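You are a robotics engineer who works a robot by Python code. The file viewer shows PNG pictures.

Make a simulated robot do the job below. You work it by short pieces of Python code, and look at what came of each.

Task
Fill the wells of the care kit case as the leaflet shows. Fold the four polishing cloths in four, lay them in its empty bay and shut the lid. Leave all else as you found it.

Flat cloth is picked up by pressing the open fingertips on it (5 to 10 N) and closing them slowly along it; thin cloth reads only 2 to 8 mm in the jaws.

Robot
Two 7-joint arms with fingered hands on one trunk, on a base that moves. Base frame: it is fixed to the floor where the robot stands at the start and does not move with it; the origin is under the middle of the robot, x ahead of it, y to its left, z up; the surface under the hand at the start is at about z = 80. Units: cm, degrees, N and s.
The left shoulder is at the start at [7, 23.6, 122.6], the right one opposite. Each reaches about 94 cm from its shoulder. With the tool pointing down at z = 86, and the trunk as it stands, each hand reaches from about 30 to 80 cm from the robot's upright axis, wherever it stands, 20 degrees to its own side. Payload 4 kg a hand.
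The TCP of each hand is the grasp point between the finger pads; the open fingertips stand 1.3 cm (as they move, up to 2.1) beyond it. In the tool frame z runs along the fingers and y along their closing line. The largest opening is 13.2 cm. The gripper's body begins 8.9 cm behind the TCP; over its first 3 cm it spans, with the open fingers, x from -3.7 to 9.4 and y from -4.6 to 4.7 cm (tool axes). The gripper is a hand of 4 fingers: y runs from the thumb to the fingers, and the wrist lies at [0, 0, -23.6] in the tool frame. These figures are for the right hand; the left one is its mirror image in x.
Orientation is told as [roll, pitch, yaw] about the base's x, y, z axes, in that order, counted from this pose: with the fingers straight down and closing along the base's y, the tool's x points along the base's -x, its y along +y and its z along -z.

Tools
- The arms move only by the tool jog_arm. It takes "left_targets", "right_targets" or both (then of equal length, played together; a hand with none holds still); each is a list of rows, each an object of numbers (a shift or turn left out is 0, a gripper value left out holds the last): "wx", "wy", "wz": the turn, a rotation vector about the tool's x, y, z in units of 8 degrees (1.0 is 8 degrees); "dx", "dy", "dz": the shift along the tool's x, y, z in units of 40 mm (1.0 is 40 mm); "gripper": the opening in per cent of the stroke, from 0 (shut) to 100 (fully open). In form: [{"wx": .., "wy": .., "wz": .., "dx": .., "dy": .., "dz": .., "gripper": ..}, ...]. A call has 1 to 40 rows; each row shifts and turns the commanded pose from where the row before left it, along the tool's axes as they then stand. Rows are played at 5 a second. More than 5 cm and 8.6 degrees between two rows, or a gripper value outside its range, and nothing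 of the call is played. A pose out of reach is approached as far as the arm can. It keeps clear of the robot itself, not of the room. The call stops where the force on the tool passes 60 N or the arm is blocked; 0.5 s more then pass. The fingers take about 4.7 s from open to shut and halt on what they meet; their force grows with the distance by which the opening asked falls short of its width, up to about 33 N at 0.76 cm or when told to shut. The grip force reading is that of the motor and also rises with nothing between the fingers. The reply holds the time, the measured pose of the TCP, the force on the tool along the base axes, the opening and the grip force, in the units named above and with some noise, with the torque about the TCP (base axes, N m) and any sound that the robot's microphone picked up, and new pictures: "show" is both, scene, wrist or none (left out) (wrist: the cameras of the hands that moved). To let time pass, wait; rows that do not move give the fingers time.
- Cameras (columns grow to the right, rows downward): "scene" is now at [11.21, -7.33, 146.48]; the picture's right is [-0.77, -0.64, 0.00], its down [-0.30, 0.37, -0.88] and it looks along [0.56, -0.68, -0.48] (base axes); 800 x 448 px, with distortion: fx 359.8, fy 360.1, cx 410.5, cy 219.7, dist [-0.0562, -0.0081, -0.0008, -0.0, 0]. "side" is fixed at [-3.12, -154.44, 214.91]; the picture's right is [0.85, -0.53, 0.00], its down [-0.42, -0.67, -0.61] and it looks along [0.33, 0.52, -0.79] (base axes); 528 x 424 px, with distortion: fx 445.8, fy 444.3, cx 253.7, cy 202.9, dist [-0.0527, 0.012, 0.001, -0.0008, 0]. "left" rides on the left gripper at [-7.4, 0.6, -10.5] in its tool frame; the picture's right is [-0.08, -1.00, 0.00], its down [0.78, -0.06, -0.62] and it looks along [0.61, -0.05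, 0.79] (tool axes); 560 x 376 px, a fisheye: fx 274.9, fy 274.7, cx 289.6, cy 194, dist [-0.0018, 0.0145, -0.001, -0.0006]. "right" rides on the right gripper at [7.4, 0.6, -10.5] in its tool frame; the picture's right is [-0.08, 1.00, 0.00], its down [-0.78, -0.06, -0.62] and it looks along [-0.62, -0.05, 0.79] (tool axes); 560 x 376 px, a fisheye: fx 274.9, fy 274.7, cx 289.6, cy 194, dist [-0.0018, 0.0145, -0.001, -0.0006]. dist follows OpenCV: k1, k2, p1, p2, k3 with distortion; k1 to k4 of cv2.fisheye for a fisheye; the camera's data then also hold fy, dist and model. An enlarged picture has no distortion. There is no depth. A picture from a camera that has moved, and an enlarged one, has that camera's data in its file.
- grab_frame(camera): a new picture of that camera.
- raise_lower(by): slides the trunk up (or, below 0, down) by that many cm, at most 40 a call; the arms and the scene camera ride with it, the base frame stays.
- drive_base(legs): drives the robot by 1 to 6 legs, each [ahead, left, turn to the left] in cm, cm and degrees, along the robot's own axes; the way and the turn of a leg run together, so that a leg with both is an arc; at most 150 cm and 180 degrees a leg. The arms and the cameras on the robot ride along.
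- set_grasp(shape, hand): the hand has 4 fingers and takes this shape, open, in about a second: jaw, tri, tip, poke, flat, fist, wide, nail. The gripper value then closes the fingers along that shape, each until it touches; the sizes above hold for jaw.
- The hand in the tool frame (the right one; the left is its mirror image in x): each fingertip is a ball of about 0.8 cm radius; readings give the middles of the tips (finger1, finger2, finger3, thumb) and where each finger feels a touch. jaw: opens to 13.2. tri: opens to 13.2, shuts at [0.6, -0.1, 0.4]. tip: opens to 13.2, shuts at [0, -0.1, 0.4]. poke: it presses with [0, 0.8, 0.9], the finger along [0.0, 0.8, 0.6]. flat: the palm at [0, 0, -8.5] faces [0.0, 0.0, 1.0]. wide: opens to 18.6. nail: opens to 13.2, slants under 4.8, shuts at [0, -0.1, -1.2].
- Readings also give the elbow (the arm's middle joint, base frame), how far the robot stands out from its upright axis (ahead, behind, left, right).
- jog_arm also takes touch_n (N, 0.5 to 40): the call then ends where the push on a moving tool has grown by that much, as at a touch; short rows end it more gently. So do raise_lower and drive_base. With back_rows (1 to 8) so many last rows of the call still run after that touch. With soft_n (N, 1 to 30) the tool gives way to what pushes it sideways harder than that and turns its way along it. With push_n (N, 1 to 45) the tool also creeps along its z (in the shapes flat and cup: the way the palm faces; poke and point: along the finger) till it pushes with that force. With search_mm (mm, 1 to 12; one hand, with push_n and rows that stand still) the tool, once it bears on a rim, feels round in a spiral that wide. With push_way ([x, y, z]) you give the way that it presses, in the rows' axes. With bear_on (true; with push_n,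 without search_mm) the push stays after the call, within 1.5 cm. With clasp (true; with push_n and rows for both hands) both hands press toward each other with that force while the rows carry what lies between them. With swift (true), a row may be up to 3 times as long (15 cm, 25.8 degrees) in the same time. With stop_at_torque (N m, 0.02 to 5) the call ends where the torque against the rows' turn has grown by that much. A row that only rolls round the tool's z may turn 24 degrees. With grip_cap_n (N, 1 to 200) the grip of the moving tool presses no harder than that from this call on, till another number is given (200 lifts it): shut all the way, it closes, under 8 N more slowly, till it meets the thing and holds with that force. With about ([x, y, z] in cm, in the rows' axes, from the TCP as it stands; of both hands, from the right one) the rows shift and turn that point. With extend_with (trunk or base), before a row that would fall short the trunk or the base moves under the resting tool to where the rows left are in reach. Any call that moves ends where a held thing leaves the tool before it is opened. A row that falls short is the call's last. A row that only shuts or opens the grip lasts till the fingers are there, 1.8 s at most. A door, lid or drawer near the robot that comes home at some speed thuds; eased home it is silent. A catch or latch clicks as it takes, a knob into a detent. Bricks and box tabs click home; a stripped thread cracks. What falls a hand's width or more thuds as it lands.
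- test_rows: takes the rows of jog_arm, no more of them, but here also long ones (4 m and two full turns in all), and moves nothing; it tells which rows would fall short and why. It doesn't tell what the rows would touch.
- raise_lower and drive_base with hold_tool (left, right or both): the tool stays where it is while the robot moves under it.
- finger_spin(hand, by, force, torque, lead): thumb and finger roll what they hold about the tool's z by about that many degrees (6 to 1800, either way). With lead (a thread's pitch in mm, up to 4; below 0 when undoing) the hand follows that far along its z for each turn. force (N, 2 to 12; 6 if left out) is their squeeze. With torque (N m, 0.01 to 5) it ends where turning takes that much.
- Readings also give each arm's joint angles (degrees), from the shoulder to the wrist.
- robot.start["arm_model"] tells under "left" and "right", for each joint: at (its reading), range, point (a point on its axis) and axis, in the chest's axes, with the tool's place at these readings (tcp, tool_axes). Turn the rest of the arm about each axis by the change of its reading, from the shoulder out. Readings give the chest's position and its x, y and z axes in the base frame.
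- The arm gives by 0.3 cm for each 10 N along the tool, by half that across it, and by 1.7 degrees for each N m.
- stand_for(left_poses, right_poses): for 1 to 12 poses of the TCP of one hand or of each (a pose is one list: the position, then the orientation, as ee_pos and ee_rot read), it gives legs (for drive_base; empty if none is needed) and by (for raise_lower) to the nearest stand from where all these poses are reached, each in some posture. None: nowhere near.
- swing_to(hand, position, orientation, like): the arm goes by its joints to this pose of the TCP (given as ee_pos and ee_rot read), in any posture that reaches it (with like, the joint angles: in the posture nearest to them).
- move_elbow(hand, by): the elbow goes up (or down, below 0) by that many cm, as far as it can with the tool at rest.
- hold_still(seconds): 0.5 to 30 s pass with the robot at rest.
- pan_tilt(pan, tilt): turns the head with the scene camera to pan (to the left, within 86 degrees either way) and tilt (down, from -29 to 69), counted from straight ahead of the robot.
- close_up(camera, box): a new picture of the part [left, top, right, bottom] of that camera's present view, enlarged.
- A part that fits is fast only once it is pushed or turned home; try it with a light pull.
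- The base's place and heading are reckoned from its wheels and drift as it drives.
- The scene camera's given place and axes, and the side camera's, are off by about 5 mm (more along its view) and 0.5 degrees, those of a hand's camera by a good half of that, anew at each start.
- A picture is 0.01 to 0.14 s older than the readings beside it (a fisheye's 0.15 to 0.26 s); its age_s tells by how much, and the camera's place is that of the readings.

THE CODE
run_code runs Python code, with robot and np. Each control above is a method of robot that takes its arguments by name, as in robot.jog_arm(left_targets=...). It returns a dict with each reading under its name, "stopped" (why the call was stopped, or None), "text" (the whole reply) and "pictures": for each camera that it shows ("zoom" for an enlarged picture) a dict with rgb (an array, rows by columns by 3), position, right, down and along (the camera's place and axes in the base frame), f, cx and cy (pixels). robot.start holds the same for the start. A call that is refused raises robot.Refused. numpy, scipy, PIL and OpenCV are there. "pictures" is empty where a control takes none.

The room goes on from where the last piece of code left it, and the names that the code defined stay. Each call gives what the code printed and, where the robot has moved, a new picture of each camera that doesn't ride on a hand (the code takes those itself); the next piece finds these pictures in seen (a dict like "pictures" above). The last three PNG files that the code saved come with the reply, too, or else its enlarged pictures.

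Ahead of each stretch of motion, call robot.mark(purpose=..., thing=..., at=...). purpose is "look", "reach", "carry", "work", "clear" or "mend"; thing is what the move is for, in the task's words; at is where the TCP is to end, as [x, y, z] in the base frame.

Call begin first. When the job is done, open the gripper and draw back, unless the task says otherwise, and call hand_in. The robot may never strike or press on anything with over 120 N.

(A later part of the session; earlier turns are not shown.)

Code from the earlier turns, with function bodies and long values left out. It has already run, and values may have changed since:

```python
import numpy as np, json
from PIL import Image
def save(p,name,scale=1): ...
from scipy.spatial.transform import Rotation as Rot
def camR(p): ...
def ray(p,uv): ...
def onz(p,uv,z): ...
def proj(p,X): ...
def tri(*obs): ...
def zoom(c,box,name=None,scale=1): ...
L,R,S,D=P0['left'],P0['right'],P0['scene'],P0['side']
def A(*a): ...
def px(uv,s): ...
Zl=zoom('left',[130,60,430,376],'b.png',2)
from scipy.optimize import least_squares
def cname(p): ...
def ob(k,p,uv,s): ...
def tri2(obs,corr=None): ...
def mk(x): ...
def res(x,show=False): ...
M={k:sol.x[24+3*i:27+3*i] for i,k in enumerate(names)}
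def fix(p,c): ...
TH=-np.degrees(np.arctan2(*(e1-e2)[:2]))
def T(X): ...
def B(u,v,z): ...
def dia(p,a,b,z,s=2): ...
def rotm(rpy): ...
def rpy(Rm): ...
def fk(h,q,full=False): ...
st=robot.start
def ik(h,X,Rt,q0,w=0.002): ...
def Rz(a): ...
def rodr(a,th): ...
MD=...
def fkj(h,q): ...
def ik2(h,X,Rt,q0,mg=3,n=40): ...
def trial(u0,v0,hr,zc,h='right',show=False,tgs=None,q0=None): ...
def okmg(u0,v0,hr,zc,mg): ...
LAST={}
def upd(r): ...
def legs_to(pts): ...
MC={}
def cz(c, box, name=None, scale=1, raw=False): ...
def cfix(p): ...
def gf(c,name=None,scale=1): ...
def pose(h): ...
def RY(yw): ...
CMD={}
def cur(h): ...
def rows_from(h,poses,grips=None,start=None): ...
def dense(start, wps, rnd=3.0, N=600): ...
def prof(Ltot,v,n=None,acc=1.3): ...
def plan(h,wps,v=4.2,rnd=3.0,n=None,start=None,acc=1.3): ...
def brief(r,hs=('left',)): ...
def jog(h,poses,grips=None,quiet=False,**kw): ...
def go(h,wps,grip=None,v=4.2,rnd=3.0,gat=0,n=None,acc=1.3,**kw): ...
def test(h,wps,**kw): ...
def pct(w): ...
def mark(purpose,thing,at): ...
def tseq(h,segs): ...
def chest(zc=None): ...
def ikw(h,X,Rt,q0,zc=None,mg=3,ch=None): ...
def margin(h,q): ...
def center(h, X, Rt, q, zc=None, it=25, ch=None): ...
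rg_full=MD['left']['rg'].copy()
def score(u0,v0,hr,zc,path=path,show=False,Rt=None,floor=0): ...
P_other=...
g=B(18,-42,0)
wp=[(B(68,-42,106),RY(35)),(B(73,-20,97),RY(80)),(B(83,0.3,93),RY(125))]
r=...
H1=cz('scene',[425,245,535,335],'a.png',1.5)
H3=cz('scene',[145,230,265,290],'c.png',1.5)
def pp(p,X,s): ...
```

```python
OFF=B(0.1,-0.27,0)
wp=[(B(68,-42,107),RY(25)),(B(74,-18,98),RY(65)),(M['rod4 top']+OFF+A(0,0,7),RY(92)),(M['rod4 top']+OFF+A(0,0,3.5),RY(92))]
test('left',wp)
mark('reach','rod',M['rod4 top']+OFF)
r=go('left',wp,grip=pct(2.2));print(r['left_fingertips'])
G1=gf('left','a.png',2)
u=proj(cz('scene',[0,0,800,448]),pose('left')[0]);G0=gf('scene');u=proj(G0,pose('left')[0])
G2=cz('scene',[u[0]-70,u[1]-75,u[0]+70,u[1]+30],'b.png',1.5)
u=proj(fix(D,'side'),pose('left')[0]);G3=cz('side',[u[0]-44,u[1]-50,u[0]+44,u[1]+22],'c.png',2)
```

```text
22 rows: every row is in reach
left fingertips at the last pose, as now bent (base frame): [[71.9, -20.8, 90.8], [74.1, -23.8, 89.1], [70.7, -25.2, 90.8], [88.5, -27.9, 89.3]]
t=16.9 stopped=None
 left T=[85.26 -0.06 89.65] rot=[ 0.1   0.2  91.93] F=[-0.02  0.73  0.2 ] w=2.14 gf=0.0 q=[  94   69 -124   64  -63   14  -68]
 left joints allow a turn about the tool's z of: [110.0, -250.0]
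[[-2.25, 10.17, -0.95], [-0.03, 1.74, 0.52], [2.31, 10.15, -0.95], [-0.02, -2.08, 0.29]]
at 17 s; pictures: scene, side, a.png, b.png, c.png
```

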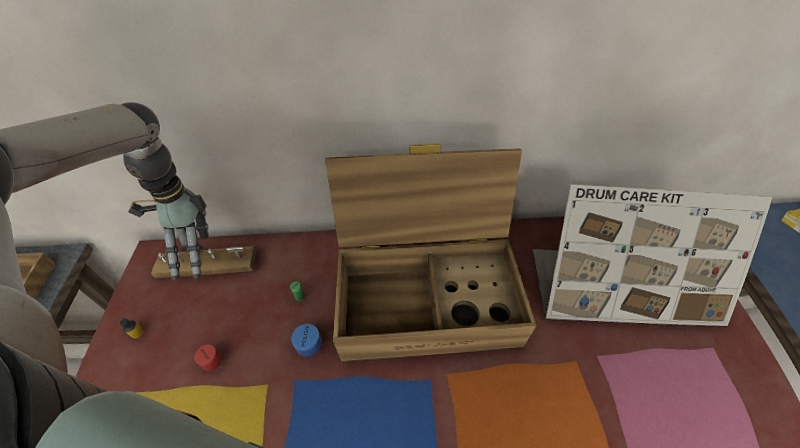

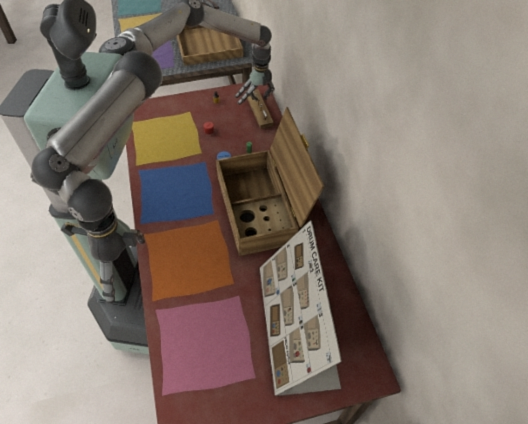

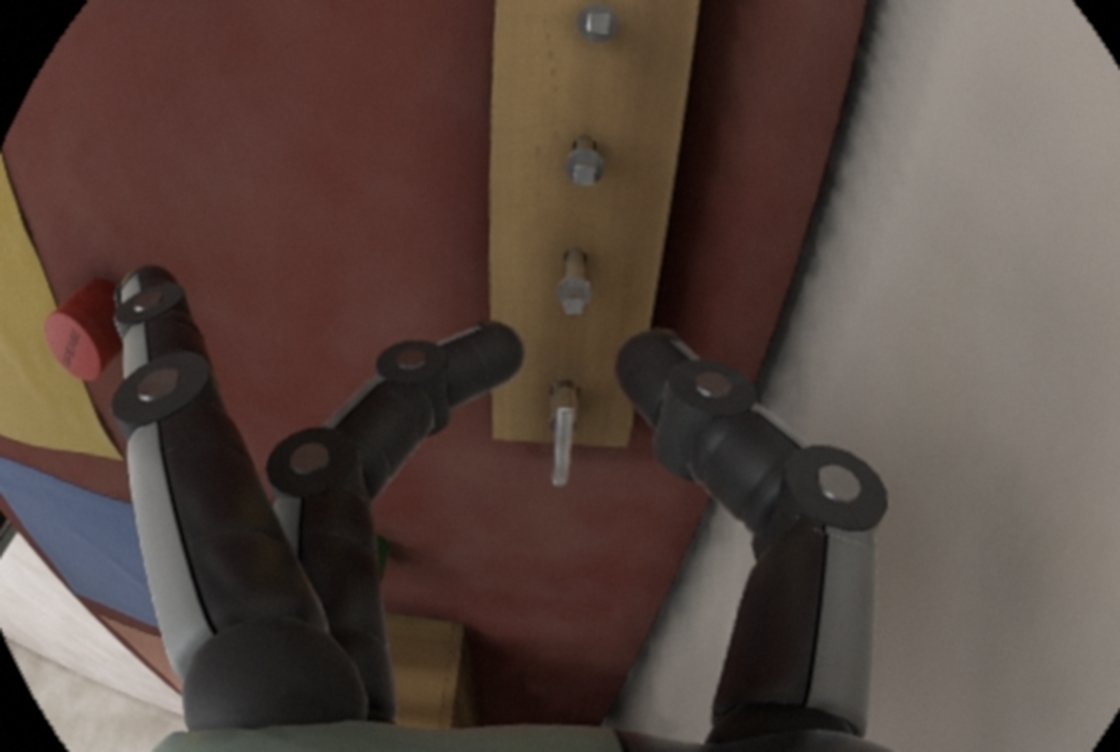

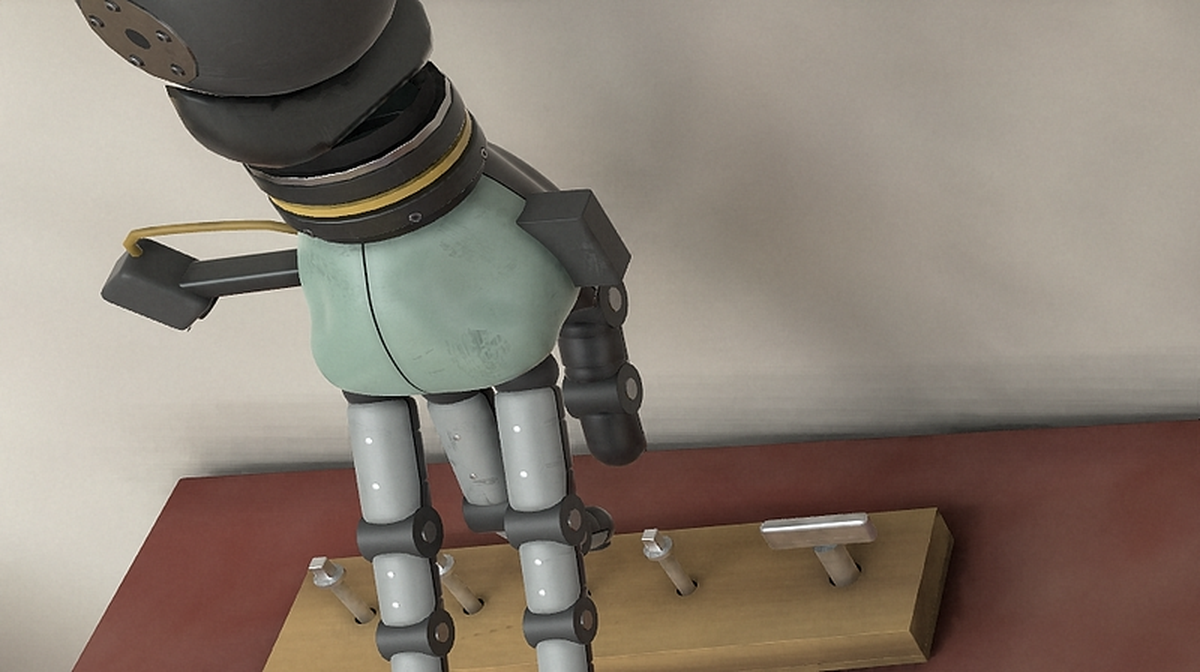

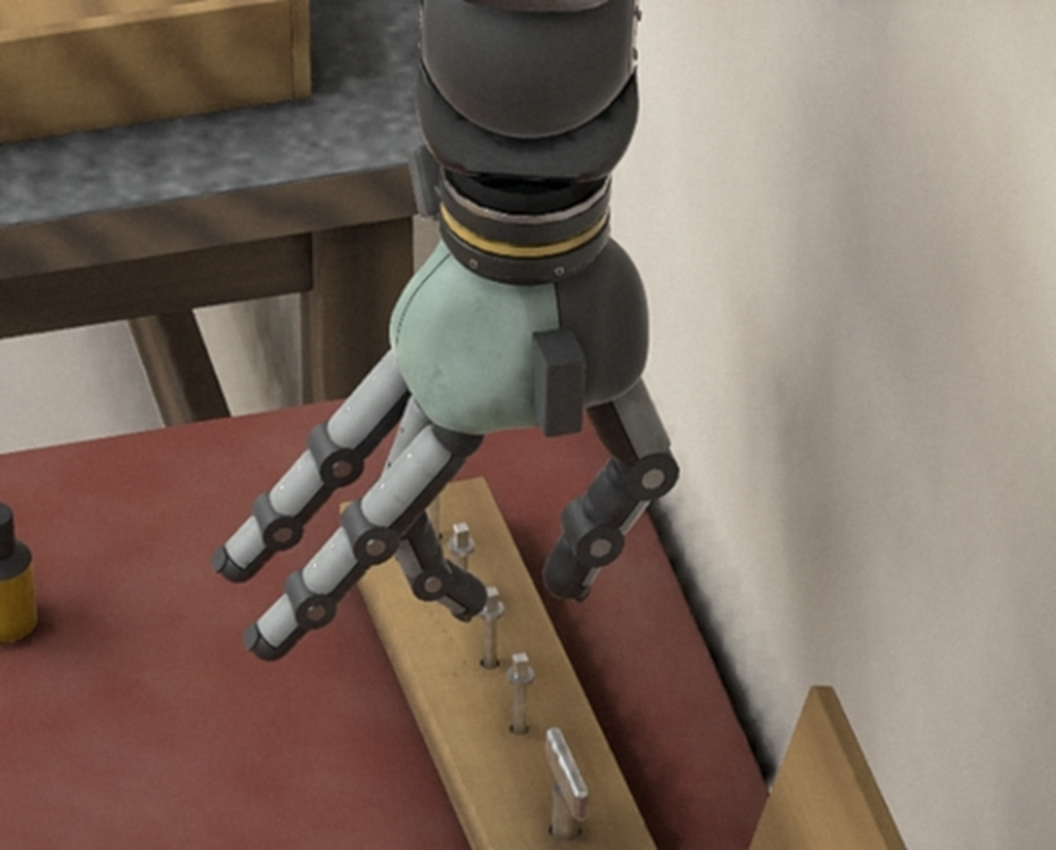

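```python
def totool(p,h='left'):
    X,Rm=pose(h);q=dict(p);q['position']=Rm.T@(p['position']-X)
    for k in('right','down','along'): q[k]=Rm.T@p[k]
    return q
def onplane(p,uv,ax,val):
    d=ray(p,uv)[0];return p['position']+d*(val-p['position'][ax])/d[ax]
def raw(p):
    q=dict(p);q.update(p['base']);return q
Gt=totool(G1);print(Gt['position'],totool(raw(G1))['position'])
for n,uv in {'thDIP':(712,383),'thPIP':(838,484),'fDIP':(412,357),'fPIP':(308,459)}.items(): print(n,onplane(Gt,px(uv,2),0,-1.0))
W1=cz('left',[230,110,350,230],'a.png',2)
Wt=totool(W1)
for t in LAST['left_fingertips']: print(t,pp(Wt,A(*t),2))
print(pp(W1,M['rod4 top']+OFF,2),pp(W1,M['rod4 h']+OFF,2),W1['f'])
W2=cz('left',[230,0,350,120],'b.png',2)
for k in('rod2 top','rod3 top'):print(pp(W2,M[k]+OFF,2))
```

```text
[ -7.39   0.83 -10.51] [ -7.42   0.58 -10.46]
thDIP [-1.   -2.38 -1.91]
thPIP [-1.   -4.26 -4.6 ]
fDIP [-1.    3.69 -1.7 ]
fPIP [-1.    4.8  -4.73]
[-2.25, 10.17, -0.95] [-1775.3   189.1]
[-0.03, 1.74, 0.52] [274.5 579.8]
[2.31, 10.15, -0.95] [-1338.9   989. ]
[-0.02, -2.08, 0.29] [980.6 654.2]
[583.7 347.7] [584.6 120.6] 1222.0
[708.8  13.9]
[634.1 778.5]
at 17 s; pictures: a.png, b.png
```

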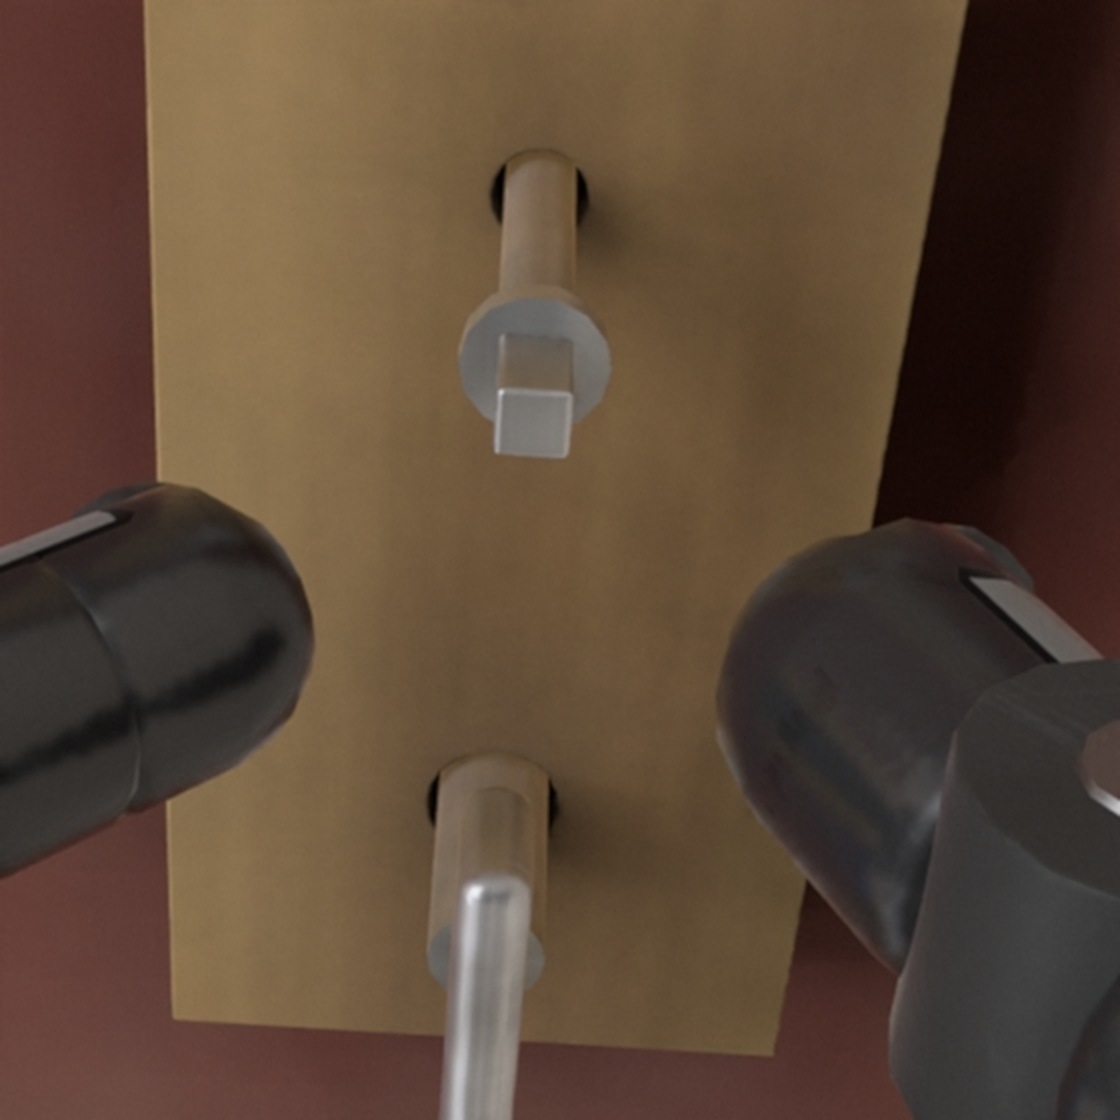

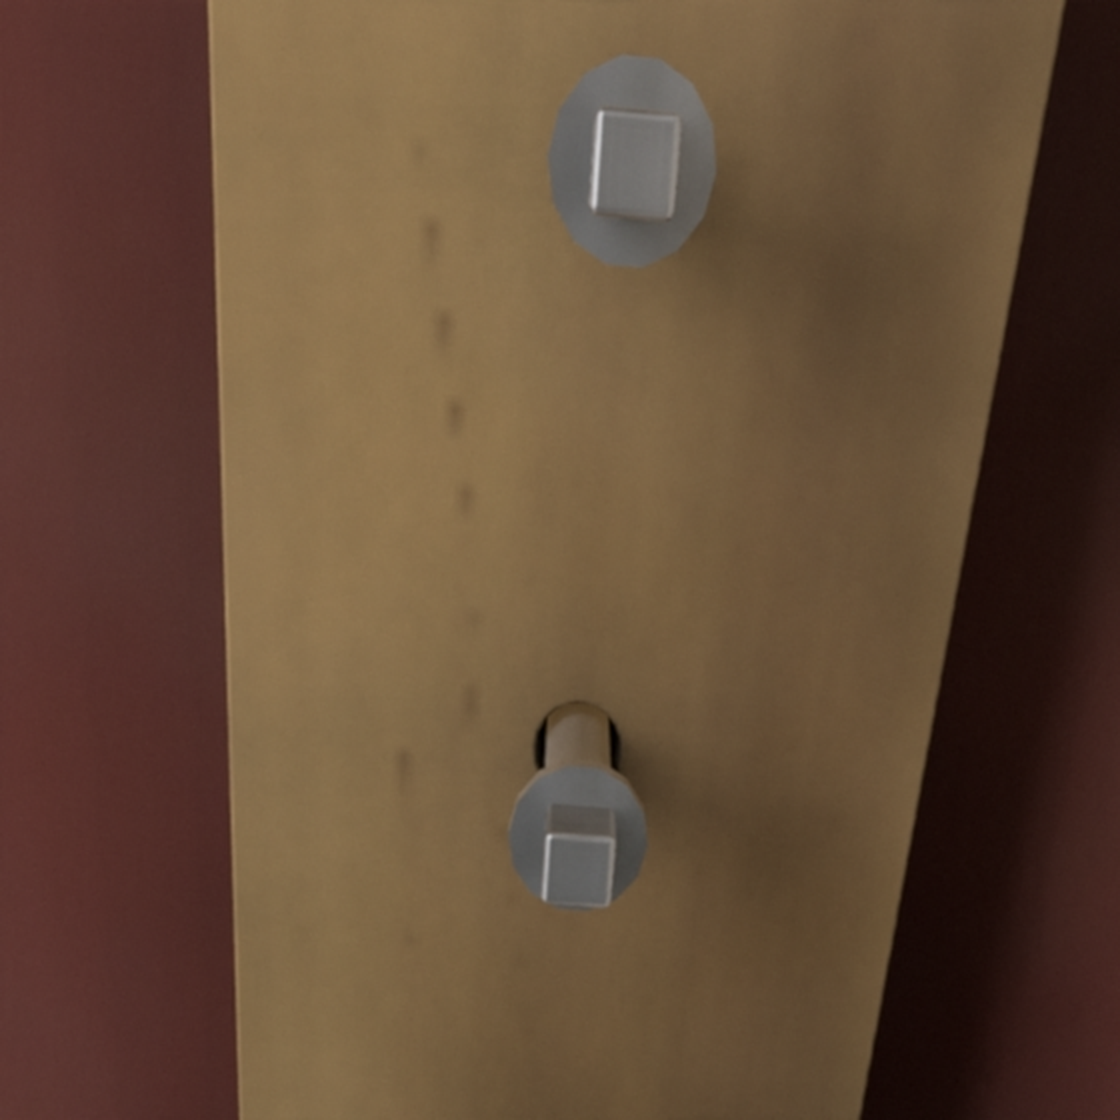

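```python
def ballfit(p,uvs,s):
    r=ray(p,px(np.array(uvs,float),s));a=np.linalg.lstsq(r,np.ones(len(r)),rcond=None)[0]
    n=np.linalg.norm(a);return a/n,np.arccos(1/n)
W3=cz('left',[35,110,125,200],'a.png',1.5)
u=proj(G0,pose('left')[0]);G4=cz('scene',[u[0]-37,u[1]-14,u[0]+37,u[1]+28],'b.png',1.5)
Image.fromarray(np.asarray(Zl['rgb'])).crop((0,60,560,340)).resize((1680,840),Image.LANCZOS).save('c.png')
TIPS1=np.array(LAST['left_fingertips']);POSE1=pose('left')
```

```text
at 17 s; pictures: a.png, b.png, c.png
```

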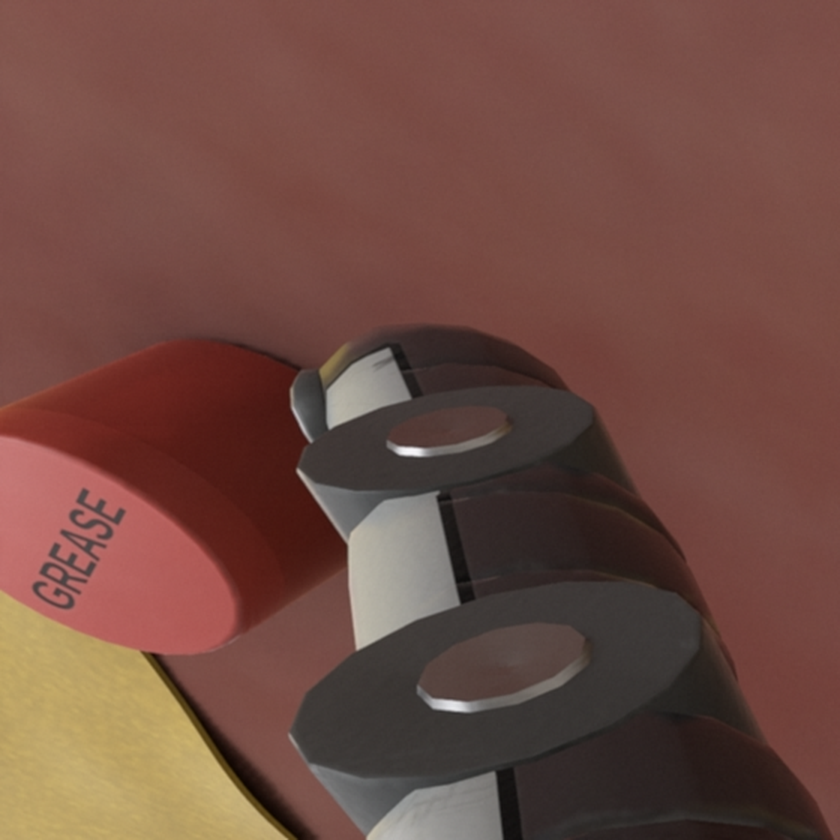

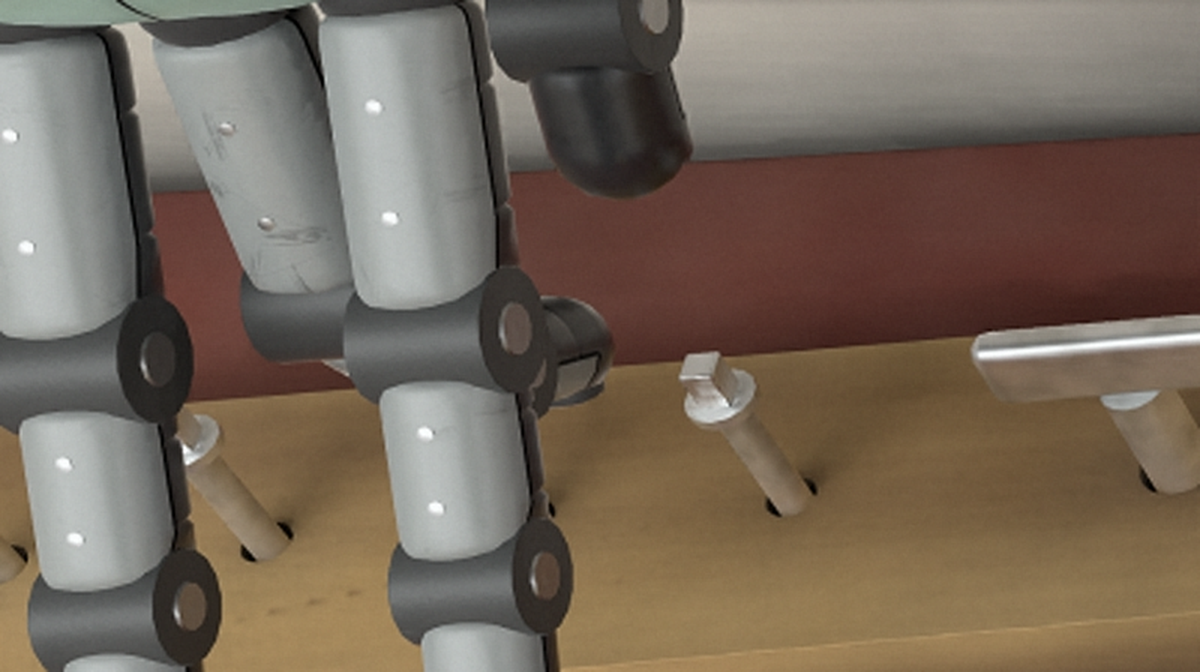

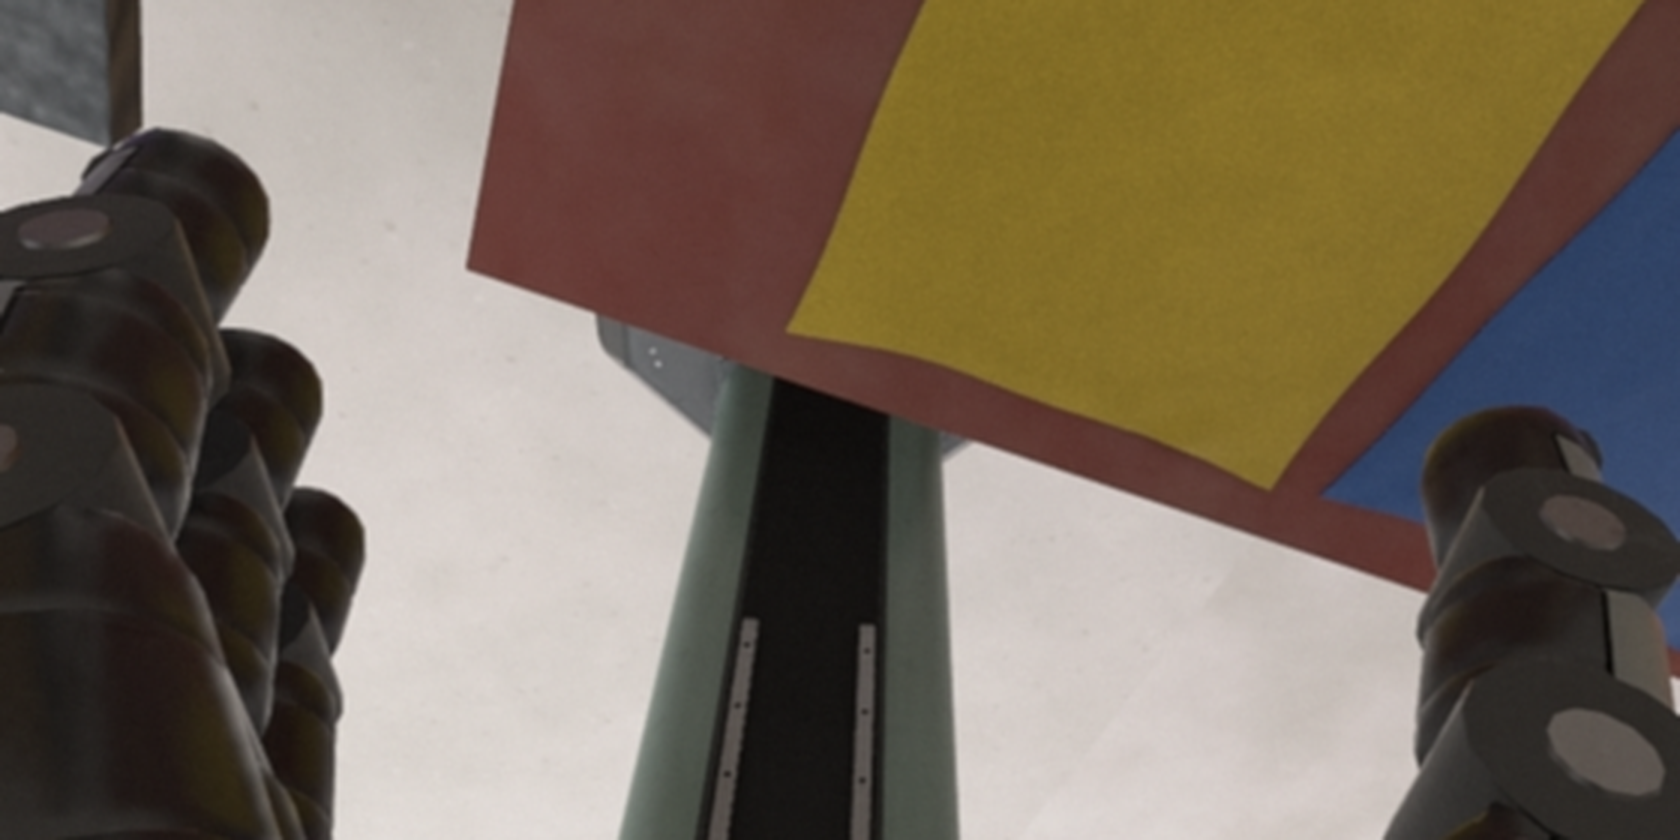

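```python
def unfix(p):
    # undo cfix
    c=p['cam'];Rc=camR(p['base']);Rw=Rc@MC[c][0]@Rc.T;q=dict(p);q['position']=p['position']-Rc@MC[c][1]
    for k in('right','down','along'): q[k]=Rw.T@p[k]
    return q
def camrays(p,base,uv,s): return ray(p,px(np.array(uv,float),s))@camR(base)
W1r,W2r,W3r=unfix(W1),unfix(W2),unfix(W3)
sil=[(camrays(W1r,W1['base'],[(165,483),(215,497),(262,525),(297,573),(314,625),(308,675),(292,712)],2),TIPS1[1],0),
(camrays(W1r,W1['base'],[(905,518),(850,533),(790,560),(745,615),(717,690),(725,750)],2),TIPS1[3],1),
(camrays(W3r,W3['base'],[(345,345),(385,327),(425,323),(480,335),(530,360)],1.5),TIPS1[0],0)]
t0s=np.array(st['left_fingertips'])
def zl(uv): return camrays(Zl,L,[(a,b+180) for a,b in uv],3)
sil+=[(zl([(160,127),(200,135),(240,160),(264,195),(270,225),(260,262)]),t0s[0],0),(zl([(235,328),(275,334),(305,356),(322,390),(318,420)]),t0s[1],0),(zl([(305,487),(335,495),(358,515),(366,545)]),t0s[2],0),(zl([(1550,411),(1510,404),(1470,413),(1440,435),(1422,470),(1424,510)]),t0s[3],1)]
Lt=totool(W1['base']);RcL=camR(Lt);pcL=Lt['position'];print(pcL,RcL)
# rack points (map frame) for a PnP with the arm's own error as unknown
M['rod1 top']=M['rod1 h']+A(0,0,3.5)
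rk=[(camrays(W1r,W1['base'],[(533,423),(540,198),(493,803),(174,1018),(773,1055)],2),[M[k] for k in('rod4 top','rod4 h','key h','rack FR','rack BR')]),(camrays(W2r,W2['base'],[(635,164),(578,870),(577,746)],2),[M[k] for k in('rod2 top','rod3 top','rod3 h')])]
rv0=np.degrees(Rot.from_matrix(MC['left'][0]).as_rotvec())
def resm(x):
    Rm=RcL@Rot.from_rotvec(np.radians(x[:3])).as_matrix();pc=pcL+x[3:6];r=[]
    for rays,c,ti in sil:
        w=c-pc;d=rays@Rm.T;r+=list((np.linalg.norm(np.cross(d,w),axis=1)-x[6+ti])/0.04)
    X,Rt=POSE1;Rt=Rot.from_rotvec(np.radians(x[11:14])).as_matrix()@Rt;X=X+x[8:11]
    for rays,Ps in rk:
        for d,P in zip(rays,Ps):
            w=Rt.T@(P-X)-pc;r+=list(np.cross(Rm@d,w)/0.04)
    return np.r_[r,(x[:3]-rv0)/0.25,x[3:6]/0.3,(x[6]-0.8)/0.03,(x[7]-0.9)/0.05,x[11:14]/0.4]
s=least_squares(resm,np.r_[rv0,0,0,0,.8,.9,np.zeros(6)]);print(s.x,np.sqrt(np.mean(s.fun**2)),rv0)
print('sd',np.sqrt(np.diag(np.linalg.inv(s.jac.T@s.jac))))
MC['left']=(Rot.from_rotvec(np.radians(s.x[:3])).as_matrix(),RcL.T@s.x[3:6])
print('true-told',T(s.x[8:11]))
W1=cfix(W1r);Wt=totool(W1)
for t in TIPS1[[1,3]]: print(t,pp(Wt,t,2))
# head camera check: thumb ball against the rod top
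Xtrue=POSE1[0]+s.x[8:11];Rtrue=Rot.from_rotvec(np.radians(s.x[11:14])).as_matrix()@POSE1[1]
print(pp(G4,Xtrue+Rtrue@TIPS1[3],1.5)-pp(G4,M['rod4 top'],1.5),A(622,138)-A(702,365))
print('rod top in tool',Rtrue.T@(M['rod4 top']-Xtrue))
```

```text
[ -7.42   0.58 -10.46] [[-0.08  0.79  0.61]
 [-1.   -0.06 -0.05]
 [-0.   -0.62  0.79]]
[-0.3   0.1  -0.08 -0.3  -0.27  0.06  0.78  0.91 -0.15  0.71  0.26  0.14 -0.12 -0.28] 0.699586114858311 [-0.21  0.14 -0.21]
sd [0.2  0.18 0.12 0.04 0.05 0.04 0.02 0.02 0.04 0.03 0.08 0.29 0.31 0.18]
true-told [-0.36  0.63  0.26]
[-0.03  1.74  0.52] [176.3 630.7]
[-0.02 -2.08  0.29] [877.6 702.9]
[ -80.7 -228.2] [ -80. -227.]
rod top in tool [ 0.3  -0.2   3.59]
at 17 s; pictures: none, as the robot has not moved
```

```python
Xr=Rtrue.T@(M['rod4 top']-Xtrue)
print('top corners',[onplane(Wt,px(c,2),2,Xr[2]) for c in [(497,390),(574,393),(570,459),(494,455)]])
print('head base',onplane(Wt,px((537,335),2),0,Xr[0]-0.27))
print('collar',onplane(Wt,px((535,363),2),0,Xr[0]),'hole',onplane(Wt,px((540,198),2),0,Xr[0]))
f2=W1['f']*2;d=lambda z:np.linalg.norm(A(Xr[0],Xr[1],z)-Wt['position'])
print('collar dia',152/f2*d(4.4),'shaft',75/f2*d(6),'hole',99/f2*d(7.05))
print('case hole',dia(H1,(342,175),(364,174),86.33,1.5),dia(H1,(686,290),(726,288),86.33,1.5))
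```

```text
top corners [array([0.05, 0.05, 3.59]), array([ 0.04, -0.45,  3.59]), array([ 0.53, -0.47,  3.59]), array([0.54, 0.04, 3.59])]
head base [ 0.03 -0.21  4.34]
collar [ 0.3  -0.21  4.45] hole [ 0.3  -0.23  7.07]
collar dia 1.0480544211068517 shaft 0.5607714961020768 hole 0.778637075328941
case hole 0.6725827517153837 1.187669362472811
at 17 s; pictures: none, as the robot has not moved
```

```python
def Rx(a): return Rot.from_euler('x',a,degrees=True).as_matrix()
def Ry(a): return Rot.from_euler('y',a,degrees=True).as_matrix()
Pw=POSE1[0]+POSE1[1]@Xr
RACKOFF=Pw-M['rod4 top'];print(T(RACKOFF))
Rn=RY(92)@Rx(-4.5);GP=A(0,-0.11,0.17)
Xg=Pw-Rn@GP
ps=plan('left',[(Xg+A(0,0,1.2),Rn),(Xg,Rn)],v=1.0,acc=0.5,rnd=0.6)
r=jog('left',ps)
W=cz('left',[230,110,350,230],'a.png',2);Wt=totool(W);print(pp(Wt,GP,2),r['left_fingertips'])
```

```text
[ 0.35 -0.64 -0.26]
t=18.2 stopped=None
 left T=[85.4  -0.38 86.11] rot=[ 4.5   0.4  91.93] F=[0.07 0.44 0.1 ] w=2.14 gf=0.1 q=[  87   61 -125   52  -62   23  -70]
 left joints allow a turn about the tool's z of: [110.0, -260.0]
[515.7 695. ] [[-2.25, 10.17, -0.95], [-0.03, 1.74, 0.52], [2.31, 10.15, -0.95], [-0.02, -2.08, 0.29]]
at 18 s; pictures: scene, side, a.png
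```

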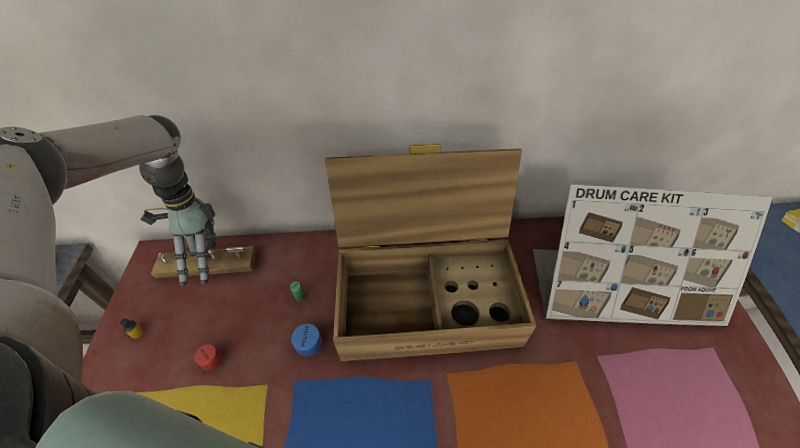

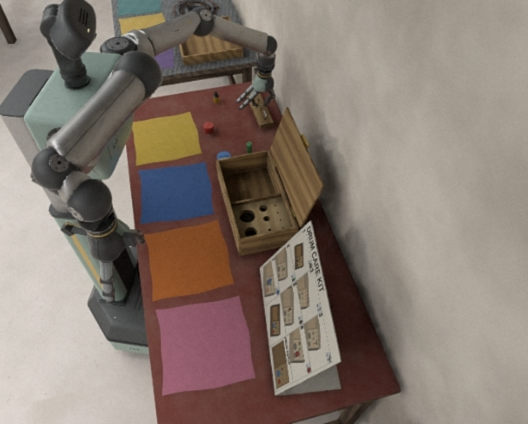

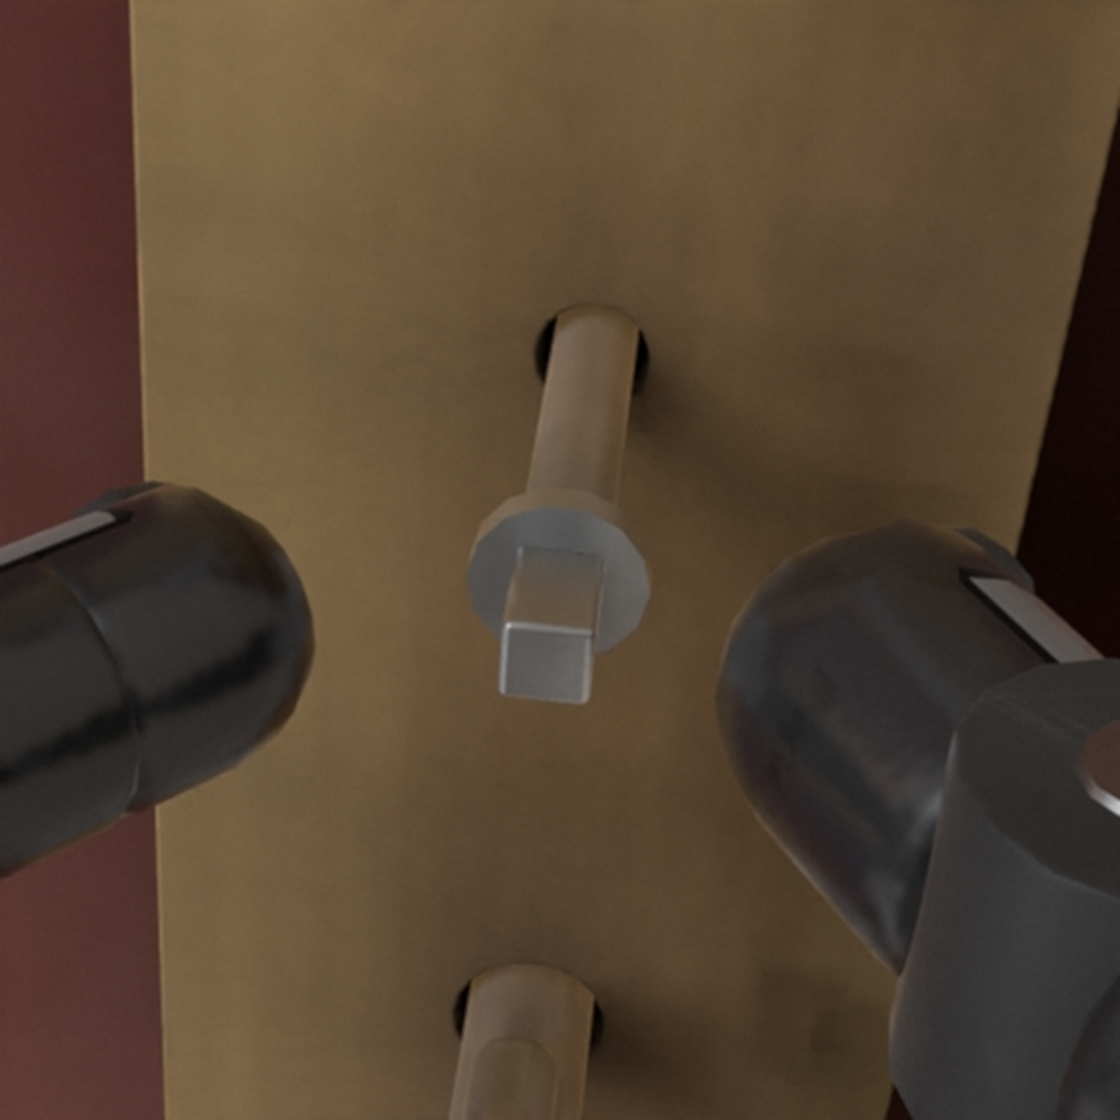

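```python
def pnp(obs,h='left',sr=0.35,e0=None,show=True):
    # obs: (picture, uv, scale, map point); returns the true tool pose in the map frame
    X0,R0_=pose(h);L_=[(totool(p,h),uv,s_,P) for p,uv,s_,P in obs];L_=[(q['position'],ray(q,px(uv,s_))[0],P) for q,uv,s_,P in L_]
    e0=np.zeros(3) if e0 is None else e0
    def f(x):
        Rt=Rot.from_rotvec(np.radians(x[3:])).as_matrix()@R0_;X=X0+x[:3]
        return np.r_[np.concatenate([np.cross(d,Rt.T@(P-X)-o)/0.025 for o,d,P in L_]),(x[3:]-e0)/sr,x[:3]/1.0]
    s=least_squares(f,np.zeros(6))
    if show: print('true-told',T(s.x[:3]),'rot',s.x[3:],'rms',round(np.sqrt(np.mean(s.fun**2)),2),'sd',T(np.sqrt(np.diag(np.linalg.inv(s.jac.T@s.jac)))[:3]))
    return X0+s.x[:3],Rot.from_rotvec(np.radians(s.x[3:])).as_matrix()@R0_
print('cmd',T(Xg),'meas',T(pose('left')[0]))
Wb=cz('left',[230,20,350,140],'a.png',2)
Wc=cz('left',[230,180,350,300],'b.png',2)
u=proj(G0,M['rod4 top']);G4=cz('scene',[u[0]-37,u[1]-21,u[0]+37,u[1]+21],'c.png',1.5)
```

```text
cmd [85.37 -0.37 86.24] meas [85.4  -0.38 86.11]
at 18 s; pictures: a.png, b.png, c.png
```

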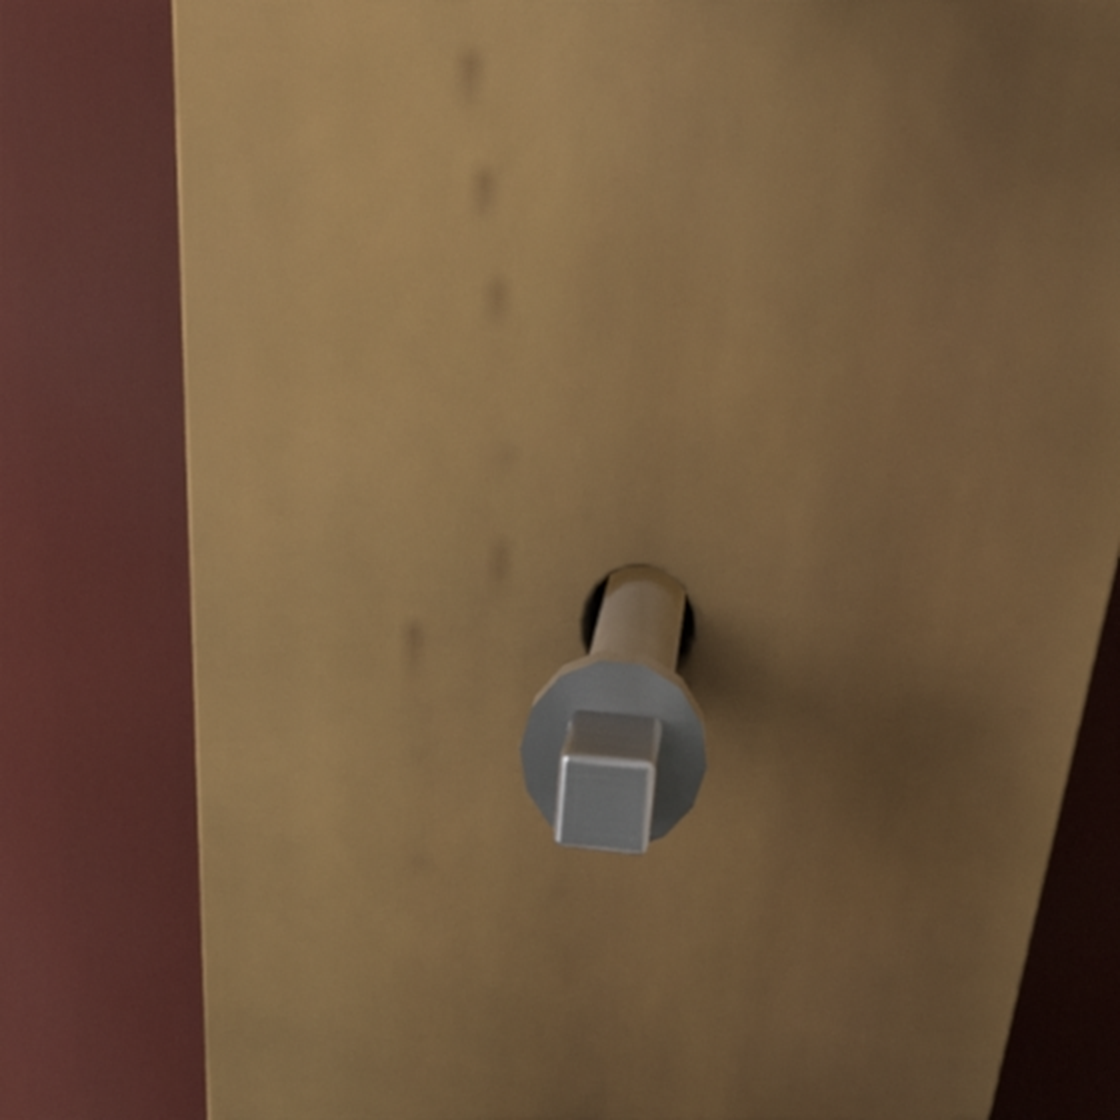

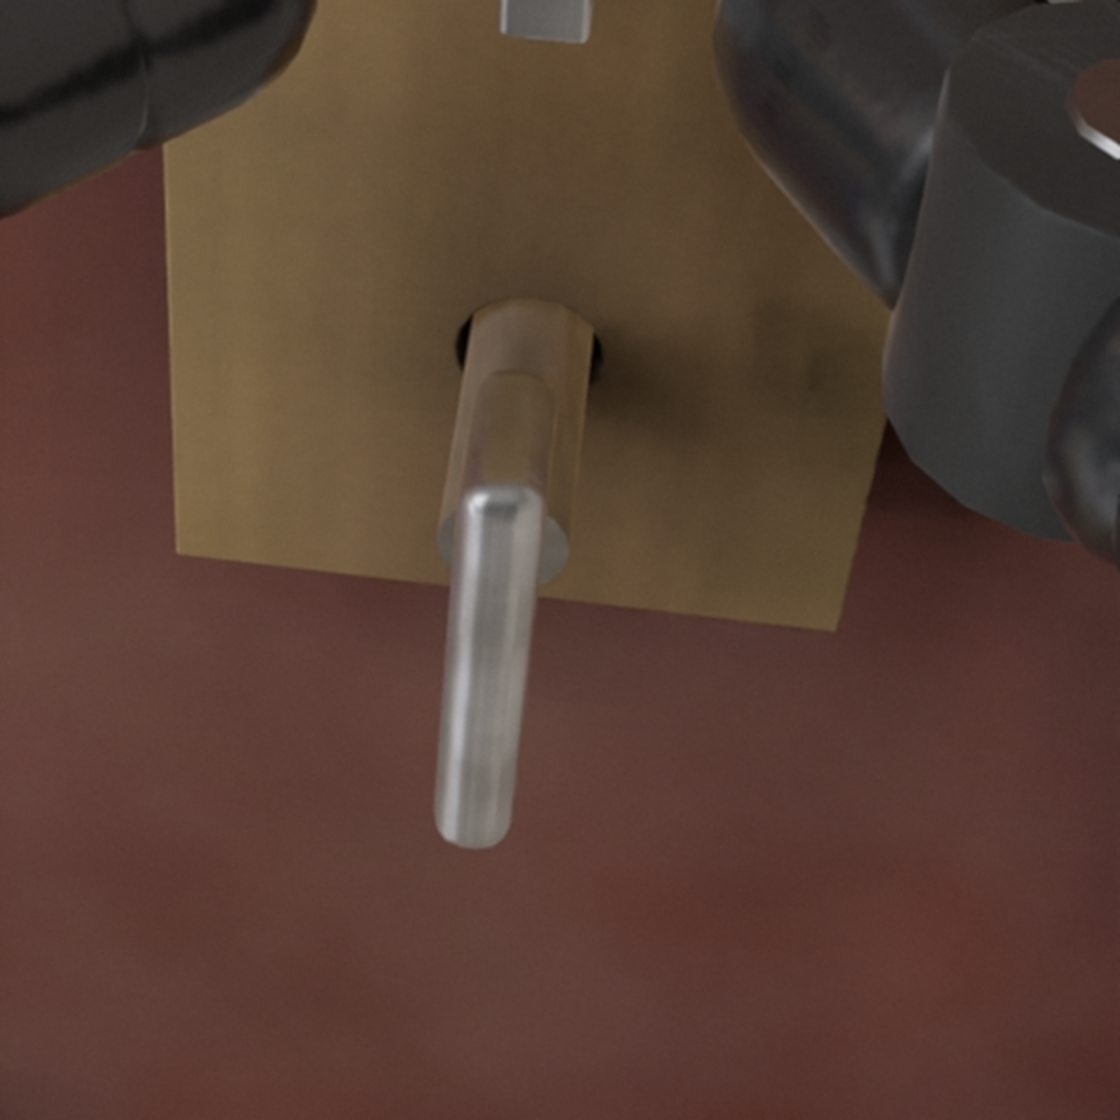

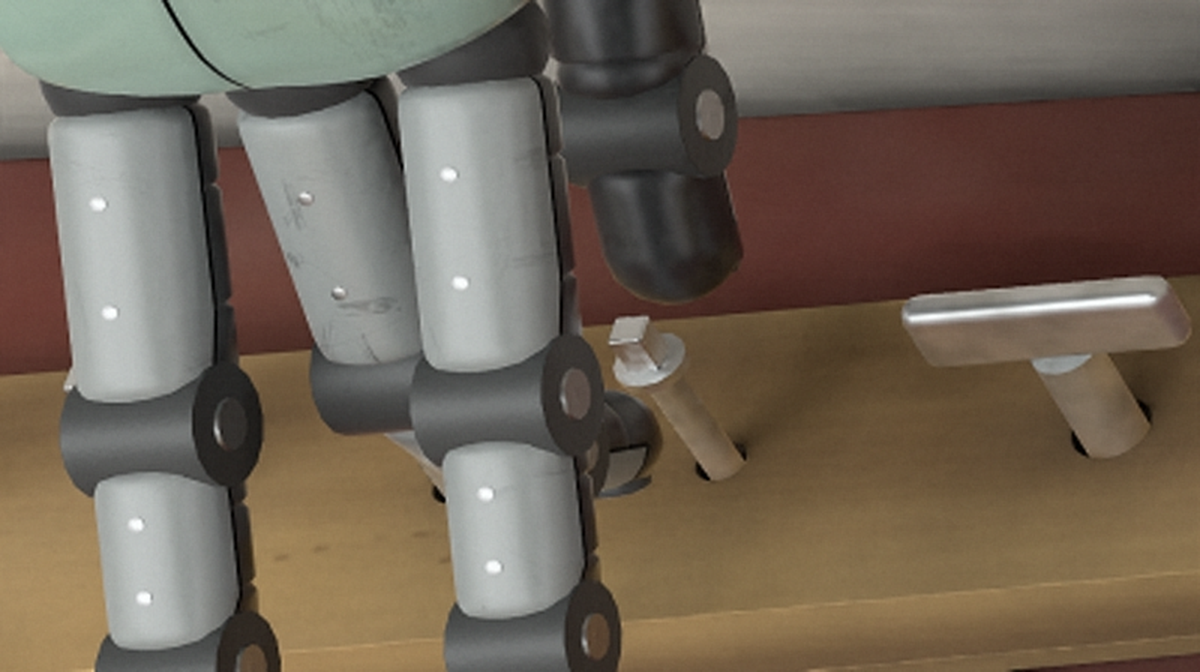

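```python
Xt,Rt_=pnp([(W,(546,663),2,M['rod4 top']),(W,(592,355),2,M['rod4 h']),(Wb,(604,805),2,M['rod3 top']),(Wb,(639,624),2,M['rod3 h']),(Wc,(530,352),2,M['key h']),(Wc,(177,552),2,M['rack FR']),(Wc,(836,631),2,M['rack BR'])])
print('rod top in tool',Rt_.T@(M['rod4 top']-Xt))
print(pp(G4,Xt+Rt_@TIPS1[3],1.5)-pp(G4,M['rod4 top'],1.5),A(674,240)-A(630,327))
```

```text
true-told [-0.52  0.57  0.58] rot [ 0.22 -0.14 -0.28] rms 0.54 sd [0.01 0.03 0.06]
rod top in tool [-0.08 -0.26  0.34]
[ 38.3 -89.8] [ 44. -87.]
at 18 s; pictures: none, as the robot has not moved
```

```python
def rel(h,d,R2=None):
    X,Rm=cur(h);return (X+Rm@A(*d),Rm if R2 is None else R2)
p1=rel('left',(-0.11,-0.15,0.12))
r=jog('left',[p1,p1,p1],[None,0,0],grip_cap_n=12);print(r['left_fingertips'])
W=cz('left',[230,110,350,230],'a.png',2)
```

```text
t=20.1 stopped=None
 left T=[85.53 -0.29 86.04] rot=[ 4.4   0.4  91.93] F=[-0.15  0.79  2.8 ] w=0.51 gf=8.8 q=[  86   61 -125   52  -61   23  -70]
 left_touch: [-, [-0.04, 0.23, 0.55], -, [0.13, -0.54, 0.63]]
 left joints allow a turn about the tool's z of: [110.0, -260.0]
[[-2.33, 9.2, -0.37], [0.0, 0.69, 0.43], [2.37, 9.14, -0.33], [-0.05, -1.18, 0.29]]
at 20 s; pictures: scene, side, a.png
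```

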